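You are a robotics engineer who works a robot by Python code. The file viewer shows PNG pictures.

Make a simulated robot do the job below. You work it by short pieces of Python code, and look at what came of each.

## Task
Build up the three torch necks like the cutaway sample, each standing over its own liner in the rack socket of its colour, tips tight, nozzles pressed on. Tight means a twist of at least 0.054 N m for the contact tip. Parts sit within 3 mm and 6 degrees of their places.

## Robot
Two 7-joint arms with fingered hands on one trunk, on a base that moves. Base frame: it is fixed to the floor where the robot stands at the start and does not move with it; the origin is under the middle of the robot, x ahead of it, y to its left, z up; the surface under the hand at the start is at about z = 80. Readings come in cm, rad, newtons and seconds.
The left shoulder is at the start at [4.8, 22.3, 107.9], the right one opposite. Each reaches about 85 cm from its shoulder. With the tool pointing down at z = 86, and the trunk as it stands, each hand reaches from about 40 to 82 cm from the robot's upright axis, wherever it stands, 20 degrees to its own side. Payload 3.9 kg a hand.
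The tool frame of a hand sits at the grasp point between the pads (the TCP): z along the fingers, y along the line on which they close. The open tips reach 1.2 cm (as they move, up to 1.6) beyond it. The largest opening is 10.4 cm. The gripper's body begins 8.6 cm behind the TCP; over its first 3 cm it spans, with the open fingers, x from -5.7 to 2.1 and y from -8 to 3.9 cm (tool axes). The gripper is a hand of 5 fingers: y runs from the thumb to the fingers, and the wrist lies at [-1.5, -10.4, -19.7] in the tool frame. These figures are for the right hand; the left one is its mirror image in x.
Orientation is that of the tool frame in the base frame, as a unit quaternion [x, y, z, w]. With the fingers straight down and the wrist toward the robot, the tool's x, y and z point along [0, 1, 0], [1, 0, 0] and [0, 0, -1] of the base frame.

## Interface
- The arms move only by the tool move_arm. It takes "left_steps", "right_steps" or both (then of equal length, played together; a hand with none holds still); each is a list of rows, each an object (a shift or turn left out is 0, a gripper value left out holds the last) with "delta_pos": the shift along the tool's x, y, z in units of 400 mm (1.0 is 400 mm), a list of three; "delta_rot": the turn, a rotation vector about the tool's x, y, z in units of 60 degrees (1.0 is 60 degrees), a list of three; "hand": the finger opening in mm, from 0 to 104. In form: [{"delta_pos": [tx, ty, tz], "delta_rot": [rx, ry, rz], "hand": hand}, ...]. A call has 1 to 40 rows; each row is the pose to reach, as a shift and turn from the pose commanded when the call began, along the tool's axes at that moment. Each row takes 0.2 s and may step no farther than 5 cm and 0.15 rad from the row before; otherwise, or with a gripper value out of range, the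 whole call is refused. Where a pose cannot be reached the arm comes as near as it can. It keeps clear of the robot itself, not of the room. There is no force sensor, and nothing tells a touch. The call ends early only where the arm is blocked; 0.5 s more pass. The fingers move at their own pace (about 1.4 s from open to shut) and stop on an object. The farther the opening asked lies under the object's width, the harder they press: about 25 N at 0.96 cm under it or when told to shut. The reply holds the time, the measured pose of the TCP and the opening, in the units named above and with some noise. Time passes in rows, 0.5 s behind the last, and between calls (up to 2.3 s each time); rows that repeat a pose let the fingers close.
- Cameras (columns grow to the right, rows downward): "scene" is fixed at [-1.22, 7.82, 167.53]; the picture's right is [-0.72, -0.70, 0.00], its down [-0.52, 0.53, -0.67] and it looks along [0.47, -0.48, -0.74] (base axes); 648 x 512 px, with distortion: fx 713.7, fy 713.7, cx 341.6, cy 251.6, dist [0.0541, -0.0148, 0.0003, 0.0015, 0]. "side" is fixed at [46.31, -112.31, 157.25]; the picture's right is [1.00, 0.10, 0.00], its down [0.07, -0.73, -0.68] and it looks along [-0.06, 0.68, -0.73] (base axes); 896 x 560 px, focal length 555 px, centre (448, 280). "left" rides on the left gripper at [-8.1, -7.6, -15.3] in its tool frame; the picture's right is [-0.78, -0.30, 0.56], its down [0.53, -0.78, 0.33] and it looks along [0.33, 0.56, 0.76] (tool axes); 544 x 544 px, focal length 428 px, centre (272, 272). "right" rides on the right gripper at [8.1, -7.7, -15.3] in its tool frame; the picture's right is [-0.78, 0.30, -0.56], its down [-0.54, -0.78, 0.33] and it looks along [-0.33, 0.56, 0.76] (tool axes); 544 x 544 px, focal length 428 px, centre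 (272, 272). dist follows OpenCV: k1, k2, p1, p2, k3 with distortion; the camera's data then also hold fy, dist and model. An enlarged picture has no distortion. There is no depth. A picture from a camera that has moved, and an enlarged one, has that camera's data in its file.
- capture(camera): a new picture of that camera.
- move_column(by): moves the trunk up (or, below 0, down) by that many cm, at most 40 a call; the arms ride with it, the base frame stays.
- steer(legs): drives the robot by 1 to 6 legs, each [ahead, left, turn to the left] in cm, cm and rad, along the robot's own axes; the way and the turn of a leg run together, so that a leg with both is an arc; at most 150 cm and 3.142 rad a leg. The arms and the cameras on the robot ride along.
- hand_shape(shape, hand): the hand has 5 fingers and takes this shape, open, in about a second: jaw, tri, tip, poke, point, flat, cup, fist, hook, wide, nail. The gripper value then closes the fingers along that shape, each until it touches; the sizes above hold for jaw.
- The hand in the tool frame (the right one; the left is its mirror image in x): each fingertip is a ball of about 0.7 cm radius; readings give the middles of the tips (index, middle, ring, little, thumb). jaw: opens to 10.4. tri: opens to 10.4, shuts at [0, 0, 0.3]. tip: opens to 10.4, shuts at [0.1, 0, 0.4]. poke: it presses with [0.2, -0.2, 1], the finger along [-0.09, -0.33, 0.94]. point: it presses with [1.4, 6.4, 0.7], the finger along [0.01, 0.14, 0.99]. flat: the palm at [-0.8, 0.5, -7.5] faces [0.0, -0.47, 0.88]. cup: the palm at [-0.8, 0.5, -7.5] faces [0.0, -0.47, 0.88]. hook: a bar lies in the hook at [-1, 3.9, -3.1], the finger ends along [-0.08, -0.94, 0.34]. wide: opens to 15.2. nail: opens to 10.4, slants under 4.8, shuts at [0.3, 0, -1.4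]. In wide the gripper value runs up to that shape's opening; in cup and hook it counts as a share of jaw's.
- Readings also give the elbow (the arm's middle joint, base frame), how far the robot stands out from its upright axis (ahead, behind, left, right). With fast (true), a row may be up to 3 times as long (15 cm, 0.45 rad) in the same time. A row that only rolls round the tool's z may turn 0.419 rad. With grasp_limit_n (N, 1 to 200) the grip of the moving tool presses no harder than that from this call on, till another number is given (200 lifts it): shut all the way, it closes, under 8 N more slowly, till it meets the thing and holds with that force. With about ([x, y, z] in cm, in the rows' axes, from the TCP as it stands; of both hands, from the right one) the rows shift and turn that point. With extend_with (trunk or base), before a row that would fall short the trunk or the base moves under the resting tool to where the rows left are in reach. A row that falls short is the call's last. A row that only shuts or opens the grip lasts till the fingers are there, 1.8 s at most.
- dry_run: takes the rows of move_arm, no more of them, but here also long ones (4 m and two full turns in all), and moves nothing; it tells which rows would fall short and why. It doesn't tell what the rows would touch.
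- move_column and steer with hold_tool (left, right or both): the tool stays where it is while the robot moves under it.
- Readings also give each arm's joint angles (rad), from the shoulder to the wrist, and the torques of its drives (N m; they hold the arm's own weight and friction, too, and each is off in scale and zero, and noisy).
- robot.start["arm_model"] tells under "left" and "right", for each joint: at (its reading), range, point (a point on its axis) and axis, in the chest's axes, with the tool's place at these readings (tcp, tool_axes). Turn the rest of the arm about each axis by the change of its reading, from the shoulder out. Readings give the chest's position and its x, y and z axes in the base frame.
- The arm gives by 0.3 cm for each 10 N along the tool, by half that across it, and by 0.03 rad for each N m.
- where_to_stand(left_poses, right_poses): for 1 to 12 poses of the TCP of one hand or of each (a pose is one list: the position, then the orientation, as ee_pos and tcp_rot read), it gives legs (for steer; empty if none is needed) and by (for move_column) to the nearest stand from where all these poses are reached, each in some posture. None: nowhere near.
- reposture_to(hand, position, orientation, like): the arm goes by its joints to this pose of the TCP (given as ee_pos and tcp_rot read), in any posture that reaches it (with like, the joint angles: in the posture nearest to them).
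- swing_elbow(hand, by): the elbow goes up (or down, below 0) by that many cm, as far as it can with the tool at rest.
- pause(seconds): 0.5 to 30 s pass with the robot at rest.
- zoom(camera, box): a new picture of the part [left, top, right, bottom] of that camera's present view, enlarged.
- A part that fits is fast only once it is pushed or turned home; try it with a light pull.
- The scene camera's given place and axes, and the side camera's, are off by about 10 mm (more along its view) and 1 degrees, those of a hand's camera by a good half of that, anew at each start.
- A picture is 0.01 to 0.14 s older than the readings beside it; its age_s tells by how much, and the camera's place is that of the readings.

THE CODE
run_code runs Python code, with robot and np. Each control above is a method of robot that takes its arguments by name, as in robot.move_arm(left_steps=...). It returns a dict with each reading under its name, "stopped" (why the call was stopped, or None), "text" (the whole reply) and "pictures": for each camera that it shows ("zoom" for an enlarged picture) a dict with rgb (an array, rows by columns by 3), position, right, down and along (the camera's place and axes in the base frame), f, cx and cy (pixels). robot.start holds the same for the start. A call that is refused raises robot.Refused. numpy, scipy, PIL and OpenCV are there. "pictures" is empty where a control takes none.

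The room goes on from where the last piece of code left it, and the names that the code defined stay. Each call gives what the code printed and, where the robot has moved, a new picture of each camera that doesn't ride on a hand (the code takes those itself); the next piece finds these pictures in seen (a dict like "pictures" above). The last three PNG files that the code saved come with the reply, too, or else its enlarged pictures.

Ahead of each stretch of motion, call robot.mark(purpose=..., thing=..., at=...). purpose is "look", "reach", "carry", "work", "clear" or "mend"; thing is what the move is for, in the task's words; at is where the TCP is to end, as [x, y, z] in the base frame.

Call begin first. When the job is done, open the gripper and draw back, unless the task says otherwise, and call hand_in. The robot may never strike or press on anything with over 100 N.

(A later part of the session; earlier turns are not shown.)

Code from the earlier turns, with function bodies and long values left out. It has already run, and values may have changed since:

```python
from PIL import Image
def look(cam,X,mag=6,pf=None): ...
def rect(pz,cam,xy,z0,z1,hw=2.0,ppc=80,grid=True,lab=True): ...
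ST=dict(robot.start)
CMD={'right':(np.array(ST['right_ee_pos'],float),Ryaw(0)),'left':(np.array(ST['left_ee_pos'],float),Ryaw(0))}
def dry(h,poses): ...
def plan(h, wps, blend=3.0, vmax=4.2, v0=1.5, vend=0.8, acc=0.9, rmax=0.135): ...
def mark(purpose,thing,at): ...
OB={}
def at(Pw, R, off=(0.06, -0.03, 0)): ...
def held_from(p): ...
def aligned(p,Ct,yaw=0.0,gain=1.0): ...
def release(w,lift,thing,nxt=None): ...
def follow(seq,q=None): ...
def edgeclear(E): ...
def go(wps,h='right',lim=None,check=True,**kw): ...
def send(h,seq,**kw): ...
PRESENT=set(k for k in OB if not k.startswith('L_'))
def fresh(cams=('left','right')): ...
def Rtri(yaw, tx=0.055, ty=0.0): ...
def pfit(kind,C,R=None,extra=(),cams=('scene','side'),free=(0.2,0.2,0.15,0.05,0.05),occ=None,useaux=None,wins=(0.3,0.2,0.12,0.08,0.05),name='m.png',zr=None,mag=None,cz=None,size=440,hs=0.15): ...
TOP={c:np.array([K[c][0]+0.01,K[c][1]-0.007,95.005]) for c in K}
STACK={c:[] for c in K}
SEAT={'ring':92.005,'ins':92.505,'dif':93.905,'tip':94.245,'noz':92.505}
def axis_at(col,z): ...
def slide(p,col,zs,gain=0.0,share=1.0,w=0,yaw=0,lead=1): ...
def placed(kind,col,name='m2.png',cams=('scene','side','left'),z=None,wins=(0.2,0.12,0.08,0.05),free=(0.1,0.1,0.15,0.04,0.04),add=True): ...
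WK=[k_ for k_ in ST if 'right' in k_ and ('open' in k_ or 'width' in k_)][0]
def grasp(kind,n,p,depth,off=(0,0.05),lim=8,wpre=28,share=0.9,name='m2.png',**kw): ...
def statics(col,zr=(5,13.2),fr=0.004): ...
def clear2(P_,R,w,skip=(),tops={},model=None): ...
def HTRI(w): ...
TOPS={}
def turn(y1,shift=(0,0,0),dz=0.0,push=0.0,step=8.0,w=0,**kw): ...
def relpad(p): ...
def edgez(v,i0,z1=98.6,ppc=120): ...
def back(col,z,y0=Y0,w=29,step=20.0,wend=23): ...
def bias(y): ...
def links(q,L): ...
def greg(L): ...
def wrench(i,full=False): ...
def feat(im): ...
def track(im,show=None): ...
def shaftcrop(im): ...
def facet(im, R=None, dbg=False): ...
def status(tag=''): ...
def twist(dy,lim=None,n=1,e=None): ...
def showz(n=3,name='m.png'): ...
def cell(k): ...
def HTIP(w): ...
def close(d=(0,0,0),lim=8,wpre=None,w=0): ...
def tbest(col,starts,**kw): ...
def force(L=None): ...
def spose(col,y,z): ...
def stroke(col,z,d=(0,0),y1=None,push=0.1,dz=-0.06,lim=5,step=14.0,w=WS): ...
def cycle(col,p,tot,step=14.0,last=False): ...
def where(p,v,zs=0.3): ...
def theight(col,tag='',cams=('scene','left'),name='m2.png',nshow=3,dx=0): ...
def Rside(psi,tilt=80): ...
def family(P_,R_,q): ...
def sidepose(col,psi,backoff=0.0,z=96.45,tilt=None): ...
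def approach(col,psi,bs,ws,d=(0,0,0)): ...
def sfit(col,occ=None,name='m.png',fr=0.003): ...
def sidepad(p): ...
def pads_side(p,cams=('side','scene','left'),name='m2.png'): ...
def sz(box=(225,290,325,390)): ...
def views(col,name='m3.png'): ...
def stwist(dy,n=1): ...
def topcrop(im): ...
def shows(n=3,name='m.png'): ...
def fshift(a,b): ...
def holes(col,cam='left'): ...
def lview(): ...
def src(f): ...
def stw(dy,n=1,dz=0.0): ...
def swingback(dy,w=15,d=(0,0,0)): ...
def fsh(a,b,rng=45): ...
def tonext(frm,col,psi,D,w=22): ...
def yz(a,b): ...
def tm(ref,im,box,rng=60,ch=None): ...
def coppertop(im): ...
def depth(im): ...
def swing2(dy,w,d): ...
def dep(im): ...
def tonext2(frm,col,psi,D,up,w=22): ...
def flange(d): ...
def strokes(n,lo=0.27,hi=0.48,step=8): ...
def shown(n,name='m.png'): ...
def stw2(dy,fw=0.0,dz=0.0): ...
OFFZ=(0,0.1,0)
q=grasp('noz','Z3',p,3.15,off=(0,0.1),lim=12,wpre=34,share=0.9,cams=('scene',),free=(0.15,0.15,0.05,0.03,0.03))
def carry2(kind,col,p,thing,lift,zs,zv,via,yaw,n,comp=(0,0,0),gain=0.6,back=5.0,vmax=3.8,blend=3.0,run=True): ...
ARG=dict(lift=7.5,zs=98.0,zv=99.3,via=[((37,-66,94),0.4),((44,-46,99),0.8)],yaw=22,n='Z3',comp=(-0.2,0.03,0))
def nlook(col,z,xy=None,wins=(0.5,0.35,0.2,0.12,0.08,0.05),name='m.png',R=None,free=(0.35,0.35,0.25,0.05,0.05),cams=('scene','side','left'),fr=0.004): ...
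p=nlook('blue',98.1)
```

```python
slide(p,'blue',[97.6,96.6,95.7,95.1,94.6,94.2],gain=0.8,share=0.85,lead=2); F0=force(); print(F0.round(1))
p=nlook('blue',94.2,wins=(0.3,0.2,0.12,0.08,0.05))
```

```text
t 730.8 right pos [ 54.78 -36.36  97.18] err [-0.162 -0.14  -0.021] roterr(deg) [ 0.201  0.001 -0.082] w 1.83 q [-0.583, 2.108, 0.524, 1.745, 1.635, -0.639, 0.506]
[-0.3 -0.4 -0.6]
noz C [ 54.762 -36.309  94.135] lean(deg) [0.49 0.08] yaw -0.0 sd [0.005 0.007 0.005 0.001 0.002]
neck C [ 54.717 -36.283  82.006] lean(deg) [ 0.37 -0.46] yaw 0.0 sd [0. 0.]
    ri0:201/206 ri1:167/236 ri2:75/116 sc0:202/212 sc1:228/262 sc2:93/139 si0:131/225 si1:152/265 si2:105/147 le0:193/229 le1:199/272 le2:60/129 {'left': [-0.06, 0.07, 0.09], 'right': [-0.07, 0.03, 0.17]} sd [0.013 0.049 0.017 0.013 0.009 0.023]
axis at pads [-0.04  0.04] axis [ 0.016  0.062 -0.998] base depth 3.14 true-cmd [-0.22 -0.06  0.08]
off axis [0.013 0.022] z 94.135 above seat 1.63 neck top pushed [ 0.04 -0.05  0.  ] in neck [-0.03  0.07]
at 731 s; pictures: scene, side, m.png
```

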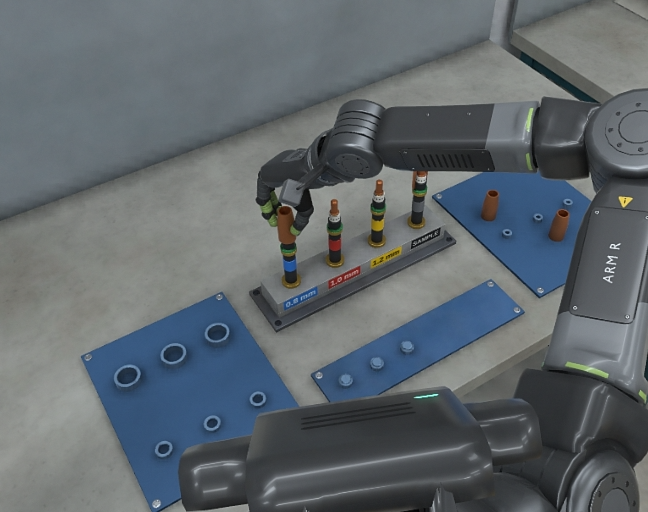

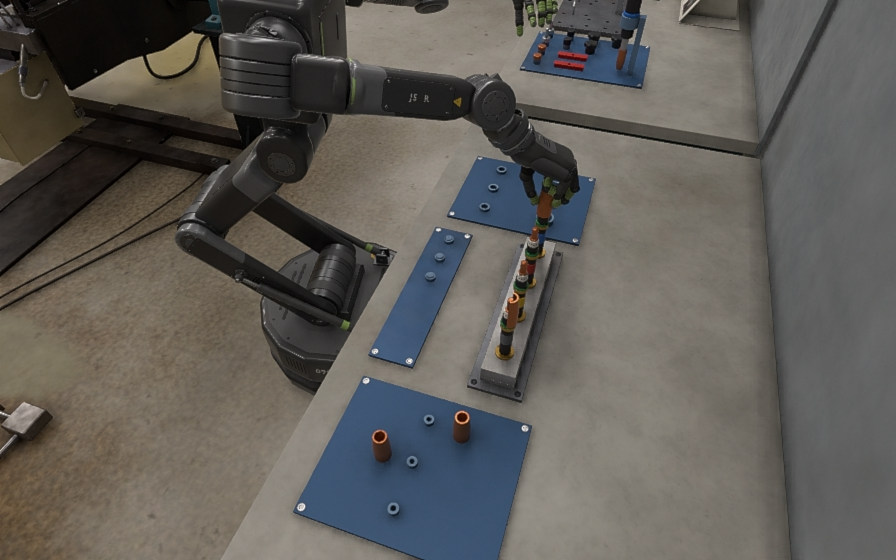

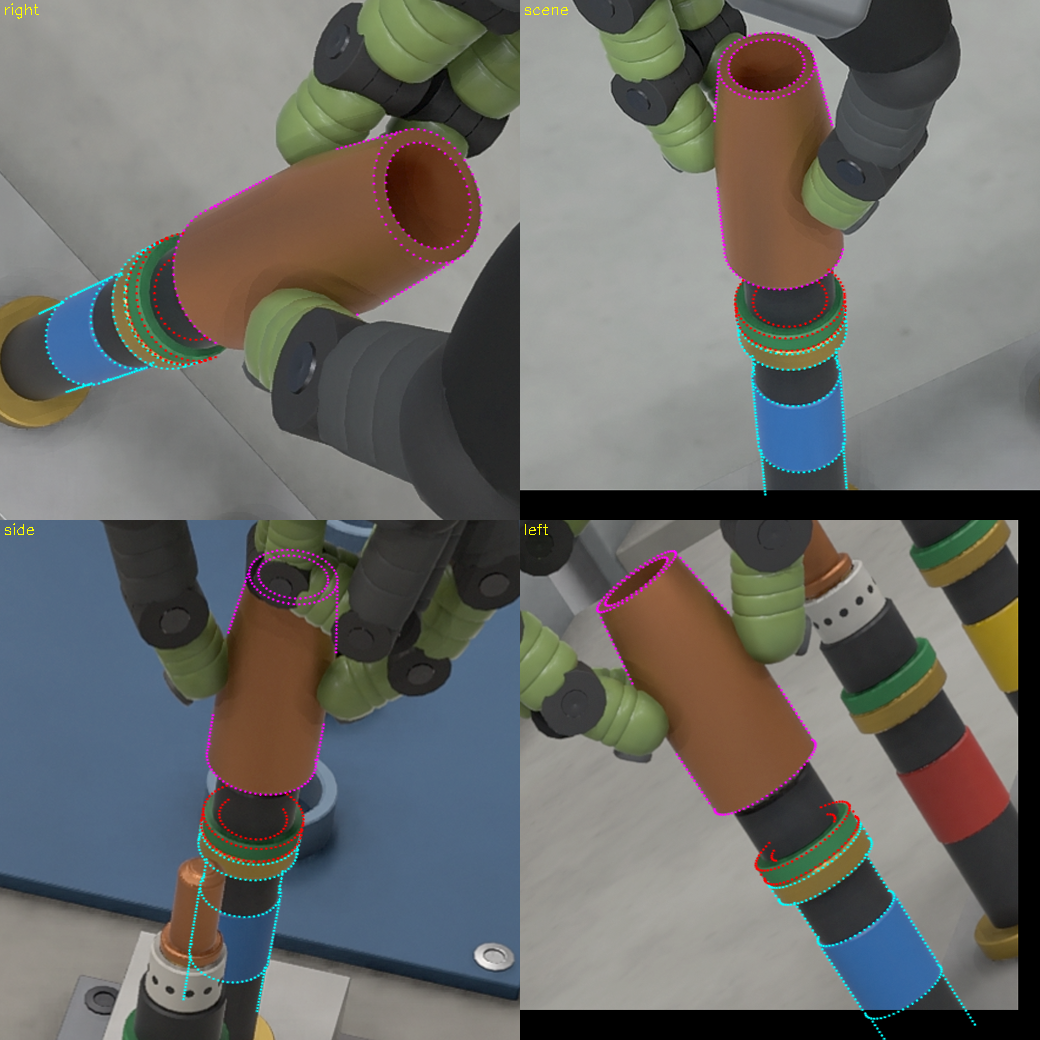

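```python
def push(dzs,lim=None):
    c,R=CMD['right']; send('right',[(c+[0,0,-dz],R,0) for dz in dzs],**({'grasp_limit_n':lim} if lim else {})); fresh(); print('F',force().round(1),ST['right_fingertips'][0],ST['right_fingertips'][1],ST['right_fingertips'][4])
mark('work','nozzle',CMD['right'][0]-[0,0,1.65])
push([0.3,0.65,1.0,1.35,1.65],25)
p=nlook('blue',92.8,wins=(0.4,0.3,0.2,0.12,0.08,0.05),free=(0.15,0.15,0.4,0.03,0.03))
```

```text
t 732.1 right pos [ 54.81 -36.23  96.04] err [-0.132 -0.01   0.489] roterr(deg) [ 0.221 -0.322 -0.085] w 1.55 q [-0.604, 2.11, 0.51, 1.754, 1.597, -0.606, 0.539]
F [ 0.2 -0.9  5.3] [0.91, 1.37, 0.41] [-0.88, 1.47, 0.42] [-0.15, -1.77, 0.28]
noz C [ 54.727 -36.352  93.002] lean(deg) [0.53 1.47] yaw -0.0 sd [0.005 0.007 0.005 0.001 0.002]
neck C [ 54.717 -36.283  82.006] lean(deg) [ 0.36 -0.45] yaw 0.0 sd [0. 0.]
    ri0:204/209 ri1:194/238 ri2:50/77 sc0:190/215 sc1:229/262 sc2:69/103 si0:133/224 si1:148/265 si2:80/116 le0:204/226 le1:221/272 le2:43/123 {'left': [-0.09, 0.09, 0.1], 'right': [-0.07, -0.15, 0.14]} sd [0.013 0.048 0.018 0.013 0.01  0.024]
axis at pads [-0.07  0.01] axis [ 0.039  0.071 -0.997] base depth 3.07 true-cmd [-0.23  0.    0.53]
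off axis [-0.019 -0.026] z 93.002 above seat 0.497 neck top pushed [ 0.04 -0.05  0.  ] in neck [-0.06  0.02]
at 732 s; pictures: scene, side, m.png
```

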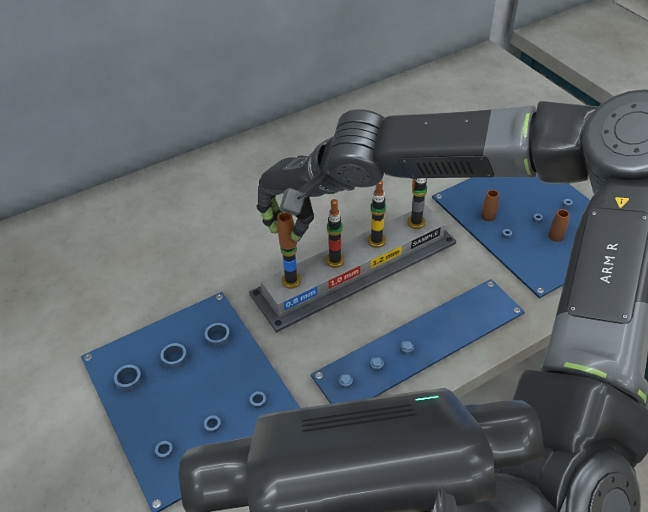

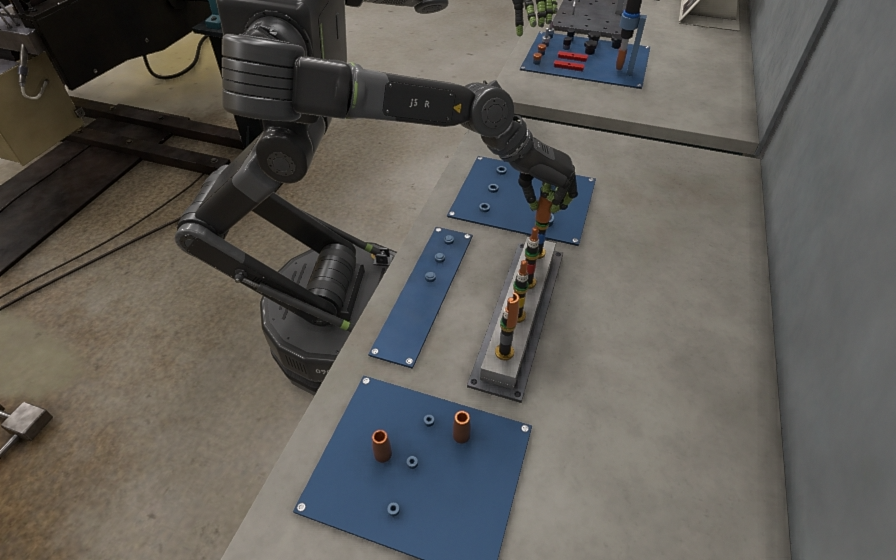

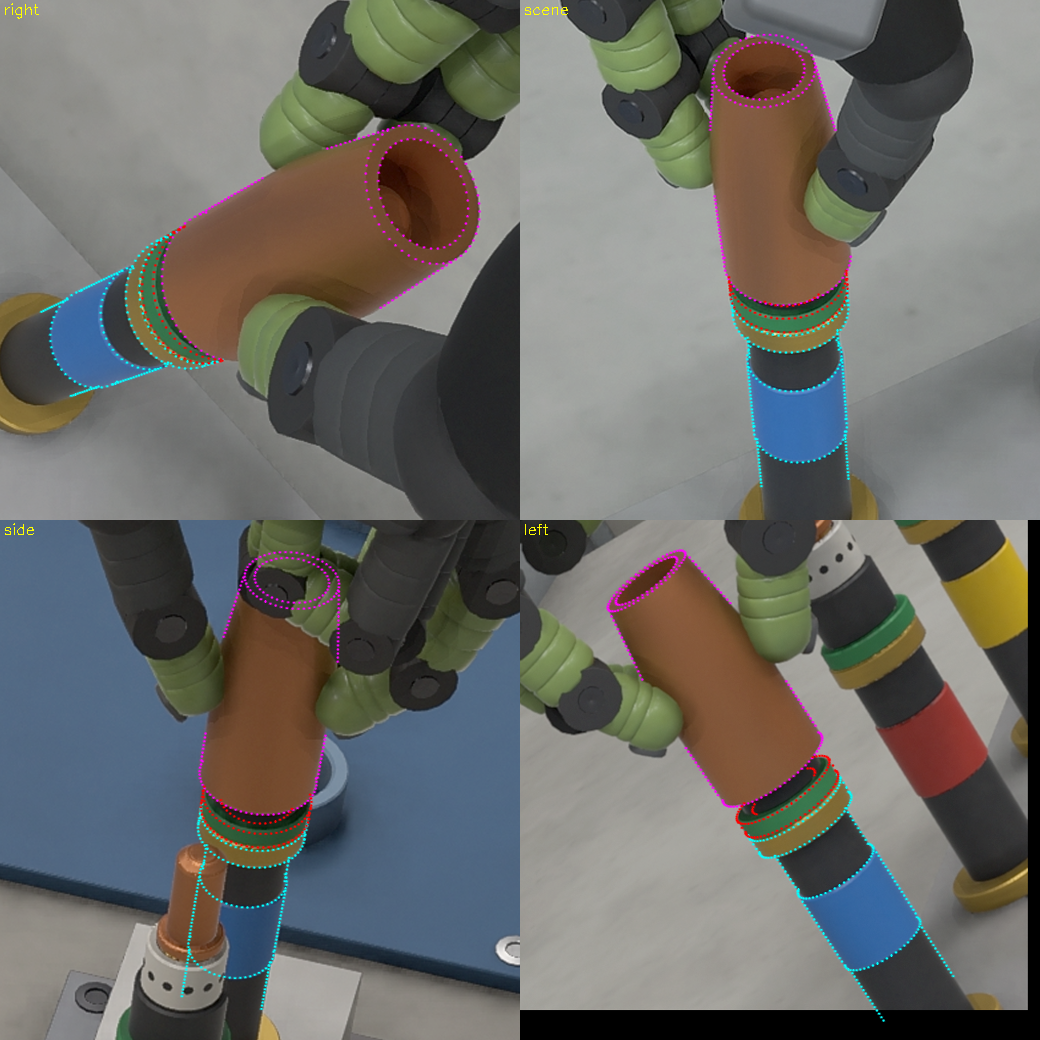

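```python
push([0.35,0.7])
p=nlook('blue',92.8,wins=(0.4,0.3,0.2,0.12,0.08,0.05),free=(0.15,0.15,0.4,0.03,0.03))
```

```text
t 733.0 right pos [ 54.81 -36.18  95.44] err [-0.132  0.04   0.589] roterr(deg) [ 0.145 -0.408 -0.087] w 1.55 q [-0.618, 2.112, 0.506, 1.752, 1.583, -0.588, 0.55]
F [-1.3 -1.4  8.3] [0.91, 1.37, 0.41] [-0.88, 1.47, 0.42] [0.0, -1.78, 0.29]
noz C [ 54.786 -36.332  92.471] lean(deg) [0.74 1.14] yaw -0.0 sd [0.005 0.007 0.005 0.001 0.002]
neck C [ 54.717 -36.283  82.006] lean(deg) [ 0.52 -0.32] yaw 0.0 sd [0. 0.]
    ri0:199/205 ri1:157/223 ri2:25/29 sc0:176/211 sc1:235/260 sc2:32/44 si0:131/225 si1:154/265 si2:50/74 le0:206/228 le1:233/272 le2:55/83 {'left': [-0.13, 0.09, 0.11], 'right': [0.04, 0.03, -0.01]} sd [0.014 0.051 0.019 0.015 0.011 0.026]
axis at pads [-0.11  0.06] axis [ 0.032  0.075 -0.997] base depth 3.05 true-cmd [-0.21  0.04  0.68]
off axis [ 0.041 -0.008] z 92.471 above seat -0.034 neck top pushed [ 0.07 -0.02  0.  ] in neck [-0.03  0.01]
at 733 s; pictures: scene, side, m.png
```

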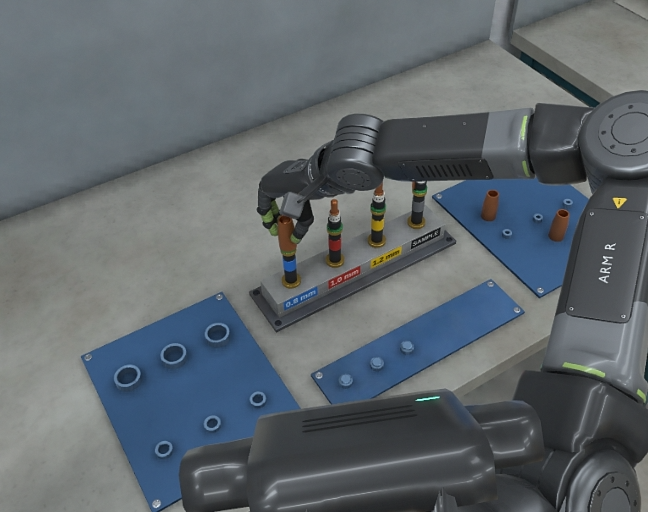

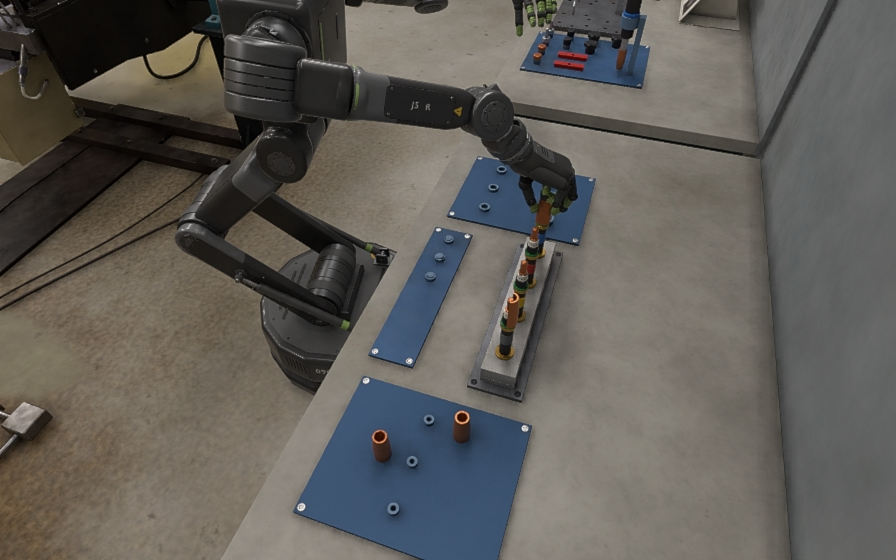

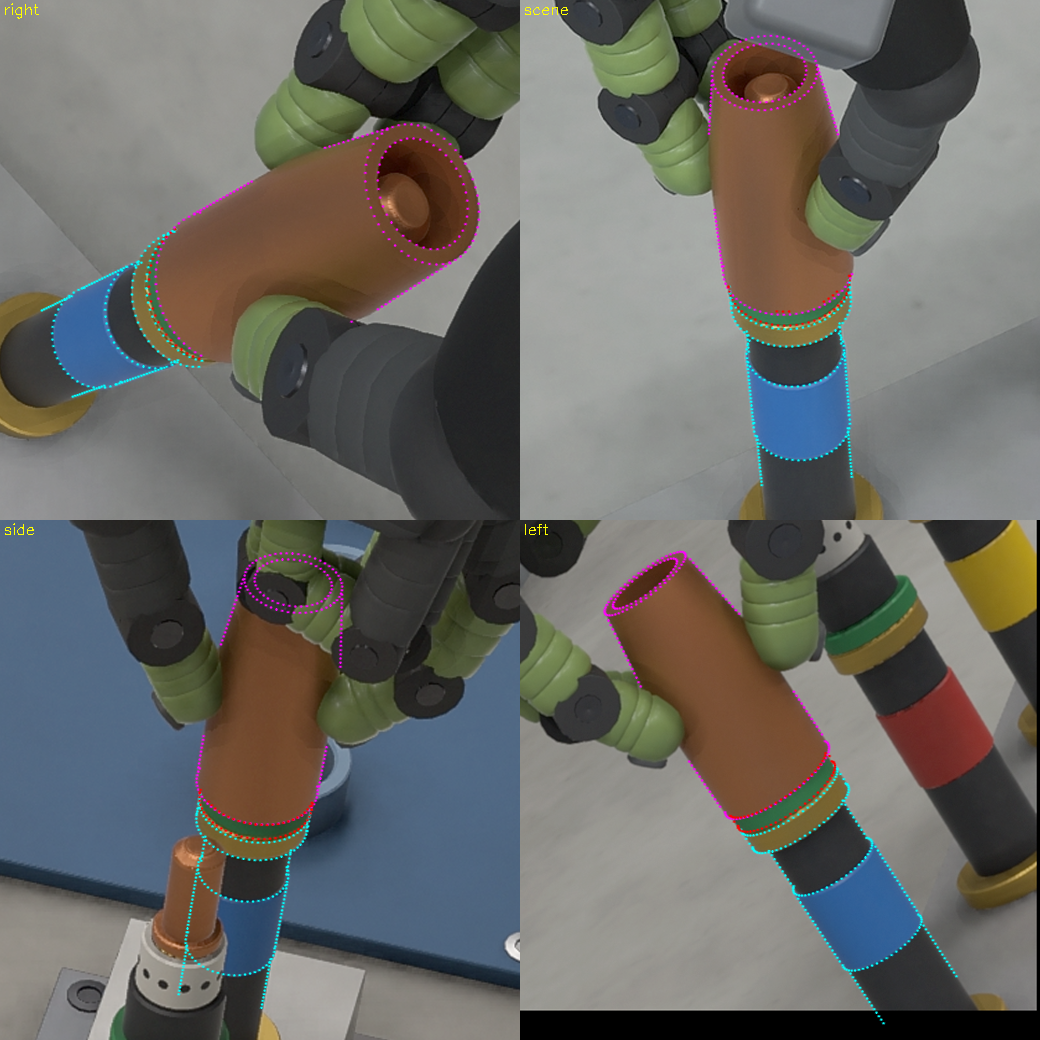

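```python
push([0.3,0.6])
p=nlook('blue',92.47,wins=(0.2,0.12,0.08,0.05),free=(0.1,0.1,0.15,0.03,0.03),name='m2.png')
def sidepics(col,z0=90.5,z1=98.6,cams=('left','side'),ppc=90): return np.hstack([rect(look(cm,axis_at(col,(z0+z1)/2),5),cm,axis_at(col,93)[:2],z0,z1,hw=1.9,ppc=ppc,grid=False) for cm in cams])
A_=sidepics('blue')
push([-0.7,-1.3,-1.7])
B_=sidepics('blue'); M_=np.hstack([A_,B_]).copy()
for zz in np.arange(91,98.6,0.5): y=int(round((98.6-zz)*90)); M_[y]=(M_[y]*0.6+100).astype(np.uint8)
Image.fromarray(M_).save('m.png')
```

```text
t 733.9 right pos [ 54.79 -36.19  95.36] err [-0.152  0.03   1.109] roterr(deg) [ 0.241 -0.646 -0.087] w 1.54 q [-0.625, 2.115, 0.506, 1.751, 1.574, -0.578, 0.559]
F [-0.4 -1.7 12.8] [0.91, 1.37, 0.41] [-0.88, 1.47, 0.42] [0.0, -1.78, 0.29]
noz C [ 54.877 -36.182  92.449] lean(deg) [-0.56 -1.12] yaw -0.0 sd [0.006 0.009 0.007 0.002 0.003]
neck C [ 54.717 -36.283  82.006] lean(deg) [0.93 0.24] yaw 0.0 sd [0. 0.]
    ri0:104/202 ri1:161/219 ri2:17/27 sc0:90/208 sc1:232/260 sc2:23/38 si0:111/222 si1:147/266 si2:45/74 le0:118/228 le1:225/272 le2:50/77 {'left': [-0.18, 0.06, 0.18], 'right': [0.0, 0.05, -0.04]} sd [0.017 0.064 0.023 0.022 0.016 0.043]
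axis at pads [-0.13 -0.08] axis [-0.004  0.053 -0.999] base depth 2.79 true-cmd [-0.05  0.12  1.  ]
off axis [0.132 0.142] z 92.449 above seat -0.056 neck top pushed [ 0.17  0.11 -0.  ] in neck [-0.01  0.06]
t 735.0 right pos [ 54.79 -36.25  95.8 ] err [-0.152 -0.03  -0.151] roterr(deg) [ 0.117  0.08  -0.169] w 1.48 q [-0.602, 2.11, 0.506, 1.756, 1.599, -0.607, 0.539]
F [ 1.  -0.5 -3.9] [1.02, 1.41, 0.33] [-0.88, 1.47, 0.42] [0.13, -1.81, 0.3]
at 735 s; pictures: scene, side, m2.png, m.png
```

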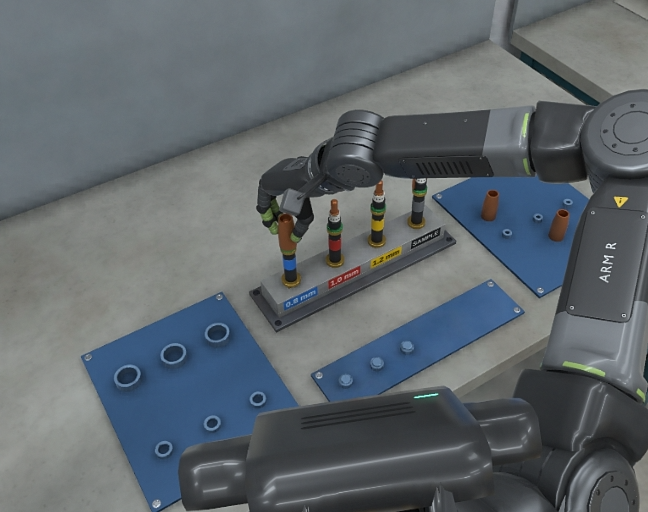

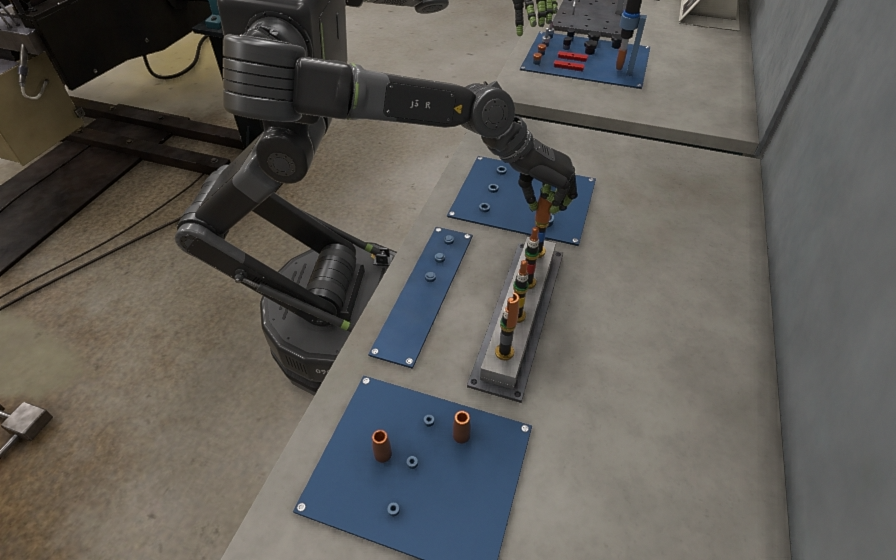

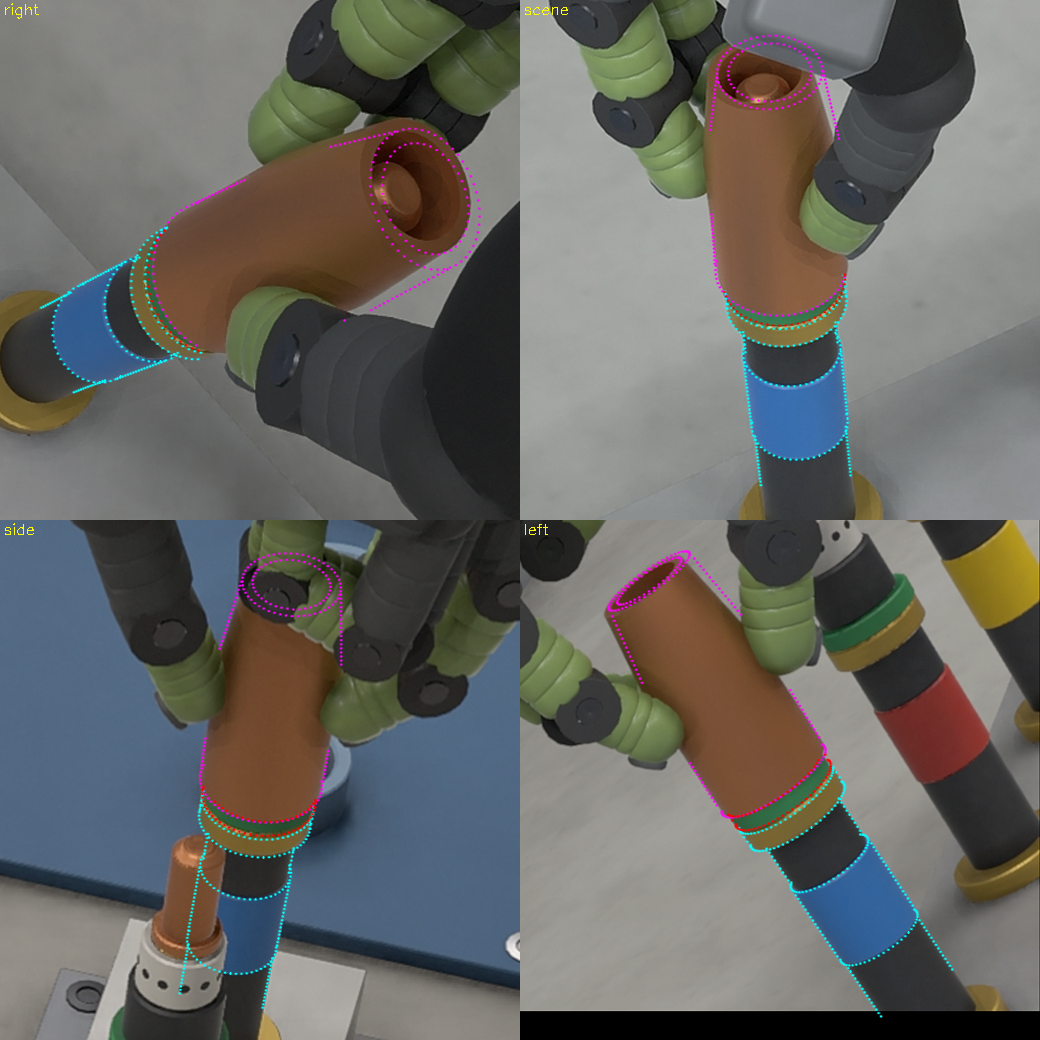

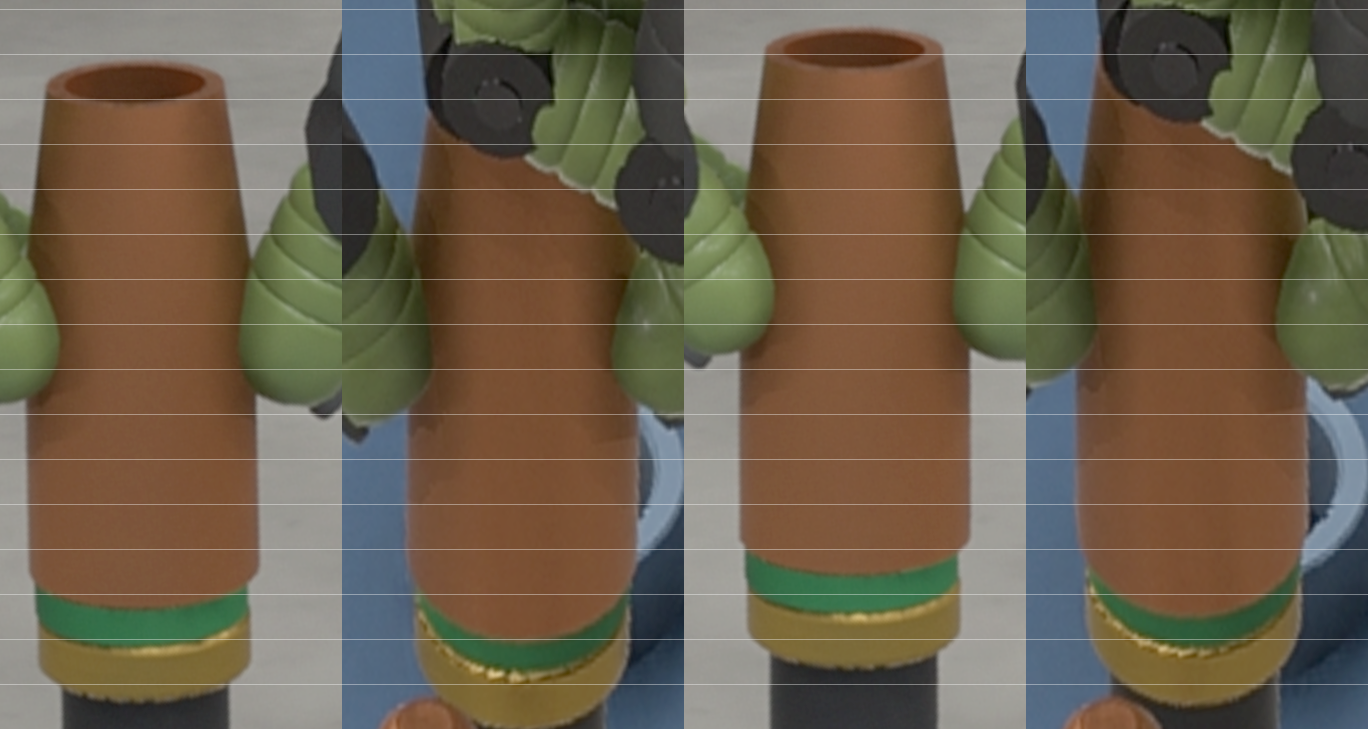

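```python
print(CMD['right'][0], force().round(1))
mark('work','nozzle',CMD['right'][0]-[0,0,0.55]); push([0.3,0.55])
p=nlook('blue',92.5)
print(CMD['right'][0])
```

```text
[ 54.942 -36.22   95.951] [ 1.  -0.5 -3.9]
t 736.2 right pos [ 54.96 -36.32  95.4 ] err [ 0.018 -0.1   -0.001] roterr(deg) [ 0.14  -0.245 -0.248] w 1.49 q [-0.616, 2.114, 0.506, 1.751, 1.59, -0.593, 0.546]
F [-0.2 -1.1  1. ] [1.02, 1.41, 0.33] [-0.86, 1.34, 0.47] [0.13, -1.81, 0.3]
noz C [ 54.782 -36.267  92.455] lean(deg) [0.46 0.47] yaw -0.0 sd [0.005 0.007 0.005 0.001 0.002]
neck C [ 54.717 -36.283  82.006] lean(deg) [ 0.48 -0.04] yaw 0.0 sd [0. 0.]
    ri0:204/210 ri1:157/221 ri2:20/29 sc0:192/216 sc1:230/260 sc2:25/40 si0:132/220 si1:130/265 si2:44/72 le0:206/228 le1:245/272 le2:42/80 {'left': [-0.08, 0.09, 0.11], 'right': [-0.12, -0.0, 0.07]} sd [0.014 0.05  0.018 0.014 0.011 0.025]
axis at pads [-0.  0.] axis [ 0.021  0.066 -0.998] base depth 3.09 true-cmd [-0.16 -0.03  0.15]
off axis [0.037 0.058] z 92.455 above seat -0.05 neck top pushed [0.06 0.05 0.  ] in neck [-0.02  0.02]
[ 54.942 -36.22   95.401]
at 736 s; pictures: scene, side, m.png
```

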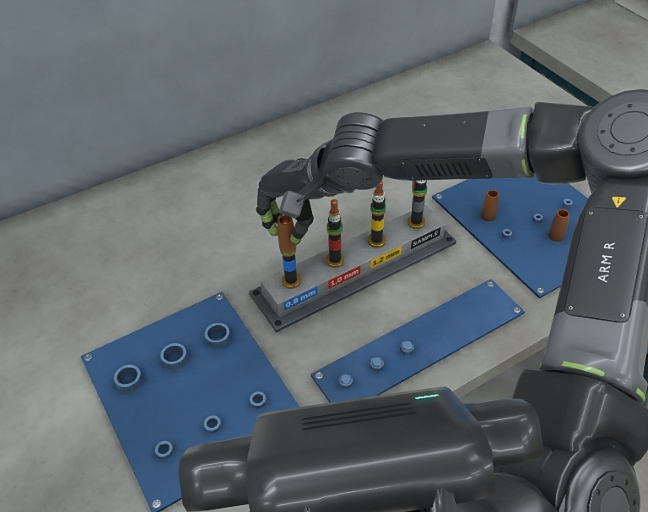

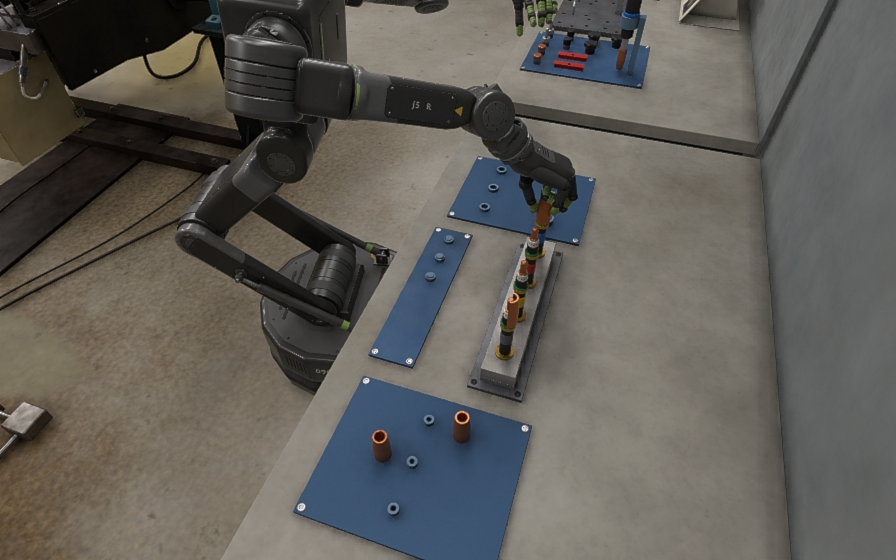

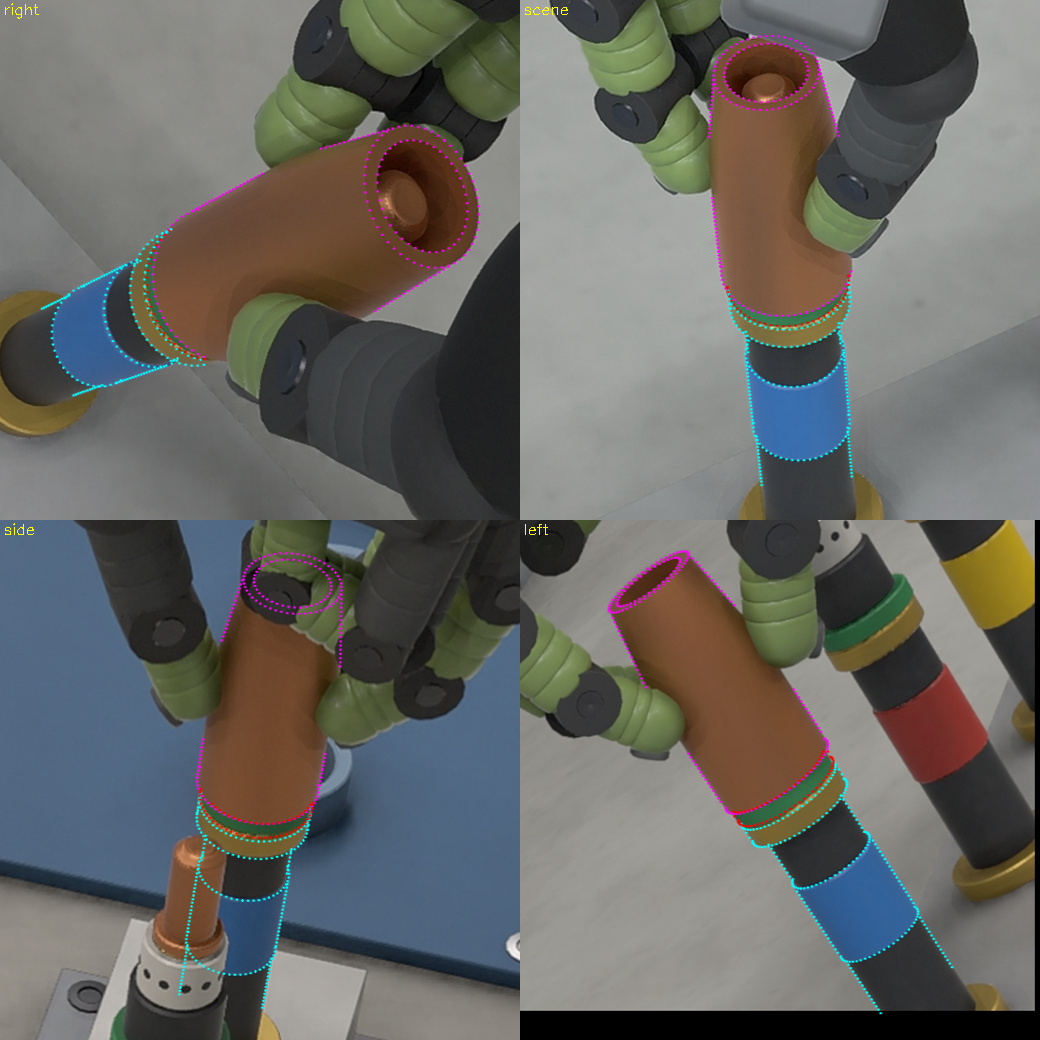

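```python
TOPS['blue']=(97.9,0)
RZ=Rtri(-15); n='Z2'
c0,Rn=CMD['right']; c0=c0.copy()
tg=at(OB[n]+[0,0,3.2],RZ,OFFZ)-np.array([-0.45,0.2,-0.09])
wps=[(c0+[0,0,5.0],Rn,44),(np.array([44,-48,101.]),Rtri(0),44),(np.array([37,-67,95.]),Rtri(-11),44),(tg+[0,0,4.5],RZ,44),(tg,RZ,44)]
kw=dict(blend=4,v0=1.0,vend=0.4,acc=0.7); seq=plan('right',wps,**kw)
M=HTRI(4.4)
for P_,R_,w in seq: print(P_.round(1),w,clear2(P_,R_,0,(n,),TOPS,M)[0][:2])
fl=follow(seq); print([round(float(edgeclear(E))) for q_,E in fl],fl[-1][0].round(2),fl[-1][1].round(1))
print(dry('right',[(a,b) for a,b,w_ in seq])[:200]); print(OB['Z2'],OB['Z1'])
```

```text
[ 54.9 -36.2  96.4] 8.458333939329005 (0.58, 'blue')
[ 54.9 -36.2  98.2] 24.691271773445987 (0.59, 'blue')
[ 54.  -37.3 100.3] 44.0 (1.64, 'blue')
[ 51.5 -39.9 100.6] 44.0 (2.04, 'blue')
[ 48.8 -42.8 100.7] 44.0 (2.45, 'red')
[ 46.1 -45.8 100.9] 44.0 (4.08, 'red')
[ 43.8 -49.1 100.5] 44.0 (4.52, 'yellow')
[ 42.3 -52.7  99.5] 44.0 (4.87, 'yellow')
[ 40.9 -56.3  98.4] 44.0 (3.38, 'samp')
[ 39.6 -60.   97.2] 44.0 (3.95, 'samp')
[ 38.3 -63.6  96.1] 44.0 (5.7, 'samp')
[ 36.9 -67.1  94.7] 44.0 (8.72, 'samp')
[ 35.7 -70.5  92.8] 44.0 (7.15, 'Z1')
[ 34.6 -73.5  90.9] 44.0 (6.2, 'Z1')
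[ 33.7 -75.9  89.2] 44.0 (6.6, 'Z1')
[ 33.3 -77.1  87.2] 44.0 (6.54, 'Z1')
[ 33.2 -77.2  85.5] 44.0 (6.23, 'Z1')
[ 33.2 -77.2  84.4] 44.0 (5.94, 'Z1')
[ 33.2 -77.2  84. ] 44 (5.85, 'Z1')
[39, 40, 40, 39, 37, 32, 26, 24, 23, 22, 22, 22, 22, 22, 22, 22, 21, 21, 21] [ 0.01  1.09  0.79  1.01  1.19 -1.24 -0.64] [  3.9 -51.8  97.4]
every row is in reach
right fingertips at the last pose, as now bent (base frame): [[34.7, -76.6, 83.7], [34.1, -78.4, 83.5], [31.5, -79.4, 90.3], [31.1, -80.5, 90.8], [31.3, -76.6, 83.5]]
[ 32.867 -76.98   80.752] [ 43.954 -72.806  80.749]
at 736 s; pictures: scene, side
```

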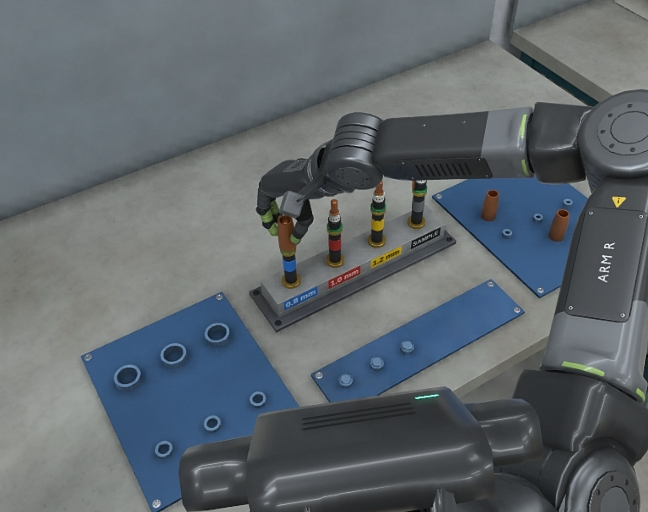

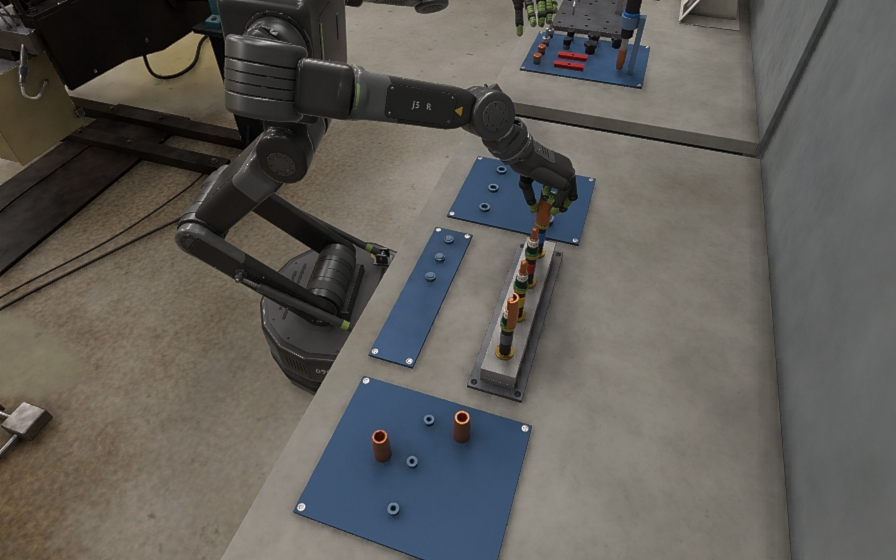

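```python
release(44,5,'nozzle')
print(ST[WK])
mark('reach','nozzle',tg); go(wps,**kw); fresh()
p=pfit('noz',OB[n],useaux=(n,),free=(0.05,0.05,0.03,0.01,0.01),wins=(0.4,0.3,0.2,0.12,0.08,0.05),hs=0.25)
qb=placed('noz','blue',add=False)
```

```text
t 737.8 right pos [ 54.84 -36.21  95.36] err [-0.102  0.01  -0.041] roterr(deg) [ 0.206  0.002 -0.244] w 4.35 q [-0.614, 2.112, 0.503, 1.756, 1.585, -0.593, 0.552]
4.35
t 742.6 right pos [ 32.96 -77.2   83.87] err [-0.26  -0.046 -0.166] roterr(deg) [ 0.234 -0.151 -0.107] w 4.35 q [-0.045, 1.093, 0.808, 1.038, 1.215, -1.223, -0.618]
noz C [ 32.863 -76.973  80.75 ] lean(deg) [-0.02  0.08] yaw 0.0 sd [0.006 0.01  0.01  0.001 0.002]
    ri0:251/252 sc0:256/266 si0:89/265 ri1:240/264 ri2:33/33 {'right': [-0.18, 0.11, 0.01]} sd [0.008 0.007 0.01 ]
axis at pads [ 0.   -0.02] axis [ 0.006  0.056 -0.998] base depth 3.09 true-cmd [-0.36  0.18 -0.19]
noz C [ 54.745 -36.331  92.447] lean(deg) [0.04 0.04] yaw -0.0 sd [0.005 0.007 0.004 0.001 0.002]
neck C [ 54.717 -36.283  82.006] lean(deg) [ 0.25 -0.24] yaw 0.0 sd [0. 0.]
    sc0:258/266 sc1:120/145 sc2:35/58 sc5:11/37 si0:261/265 si1:106/150 si2:34/65 si5:9/29 le0:251/265 le1:130/157 le2:53/82 {'left': [-0.12, 0.02, 0.12]} sd [0.015 0.054 0.019]
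blue noz off [ 0.    -0.006] above seat -0.058
at 743 s; pictures: scene, side, m.png, m2.png
```

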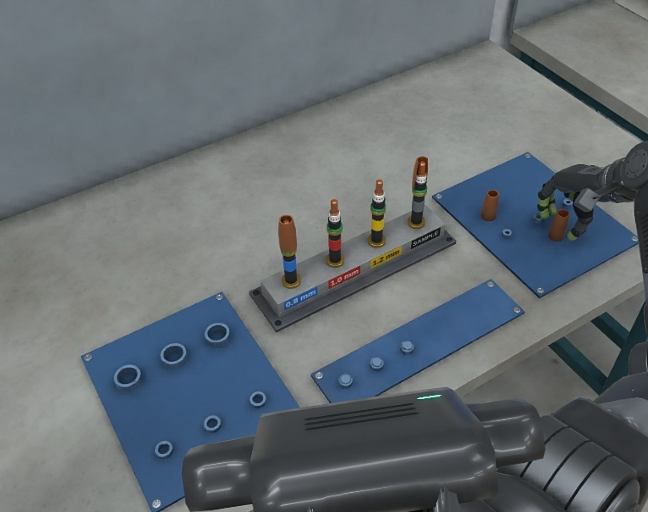

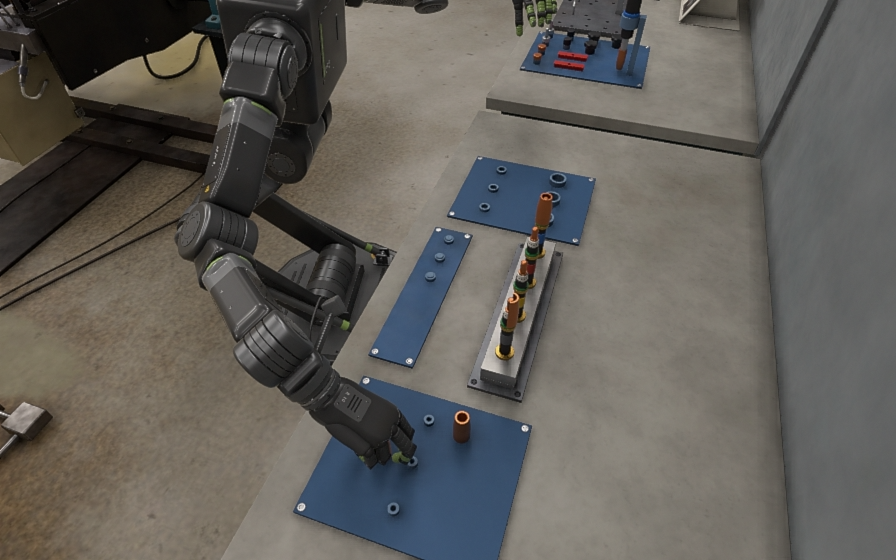

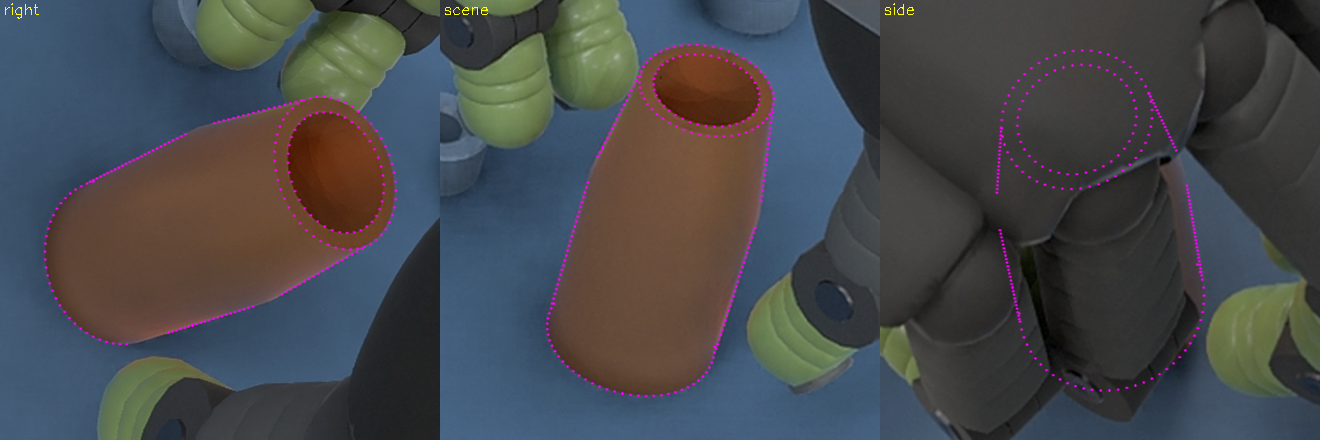

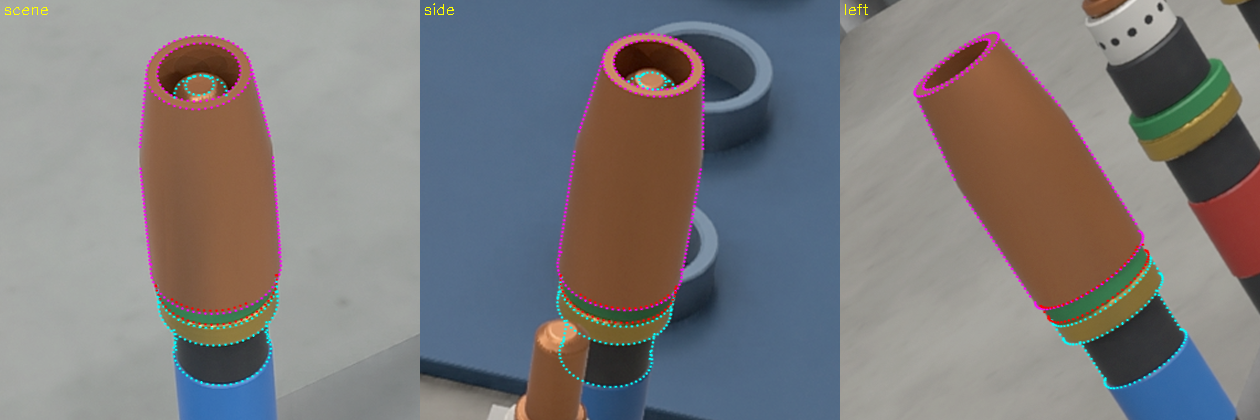

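```python
q=grasp('noz',n,p,3.15,off=(0,0.1),lim=12,wpre=34,share=0.9,cams=('scene',),free=(0.15,0.15,0.05,0.03,0.03))
col='red'
CK=dict(lift=7.5,zs=98.0,zv=99.3,via=[((37,-67,94),0.4),((43,-51,99),0.8)],yaw=22,n=n,comp=(-0.2,0.03,0))
carry2('noz',col,q,'nozzle',run=False,**CK)
```

```text
shift [-0.1   0.03  0.02]
t 744.5 right pos [ 32.91 -77.08  84.  ] err [-0.21   0.044 -0.06 ] roterr(deg) [ 0.234 -0.151 -0.107] w 1.97 q [-0.052, 1.091, 0.819, 1.047, 1.213, -1.229, -0.614]
[[0.89, 1.58, 0.46], [-0.79, 1.62, 0.41], [-2.5, -0.7, -6.04], [-3.59, -0.79, -6.69], [0.02, -1.61, 0.21]]
noz C [ 32.873 -77.017  80.765] lean(deg) [0.86 0.87] yaw -0.0 sd [0.011 0.019 0.024 0.002 0.002]
    ri0:212/217 sc0:217/220 ri1:263/264 ri2:7/33 {'right': [-0.22, 0.04, 0.02]} sd [0.01  0.007 0.012]
axis at pads [-0.04  0.16] axis [ 0.023  0.067 -0.997] base depth 3.22 true-cmd [-0.37  0.23 -0.08]
moved 0.04 w 1.97
[(6.4, 'Z1'), (6.83, 'Z1'), (7.58, 'Z1'), (8.61, 'Z1'), (8.68, 'Z1'), (8.6, 'Z1'), (9.64, 'Z1'), (7.73, 'samp'), (5.99, 'samp'), (5.01, 'samp'), (5.41, 'samp'), (6.56, 'yellow'), (5.27, 'yellow'), (4.3, 'yellow'), (2.91, 'red'), (1.63, 'red'), (1.23, 'red'), (0.38, 'red'), (0.05, 'red')]
elbow [21, 22, 22, 23, 23, 23, 23, 23, 23, 24, 25, 26, 30, 36, 38, 39, 40, 40, 40] [-0.38  2.    0.4   1.62  1.88 -0.74  0.12] [ 11.9 -51.6 123.3]
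every row is in reach
right fingertips at the last pose, as now bent (base frame): [[54.4, -43.1, 10
at 745 s; pictures: scene, side, m2.png
```

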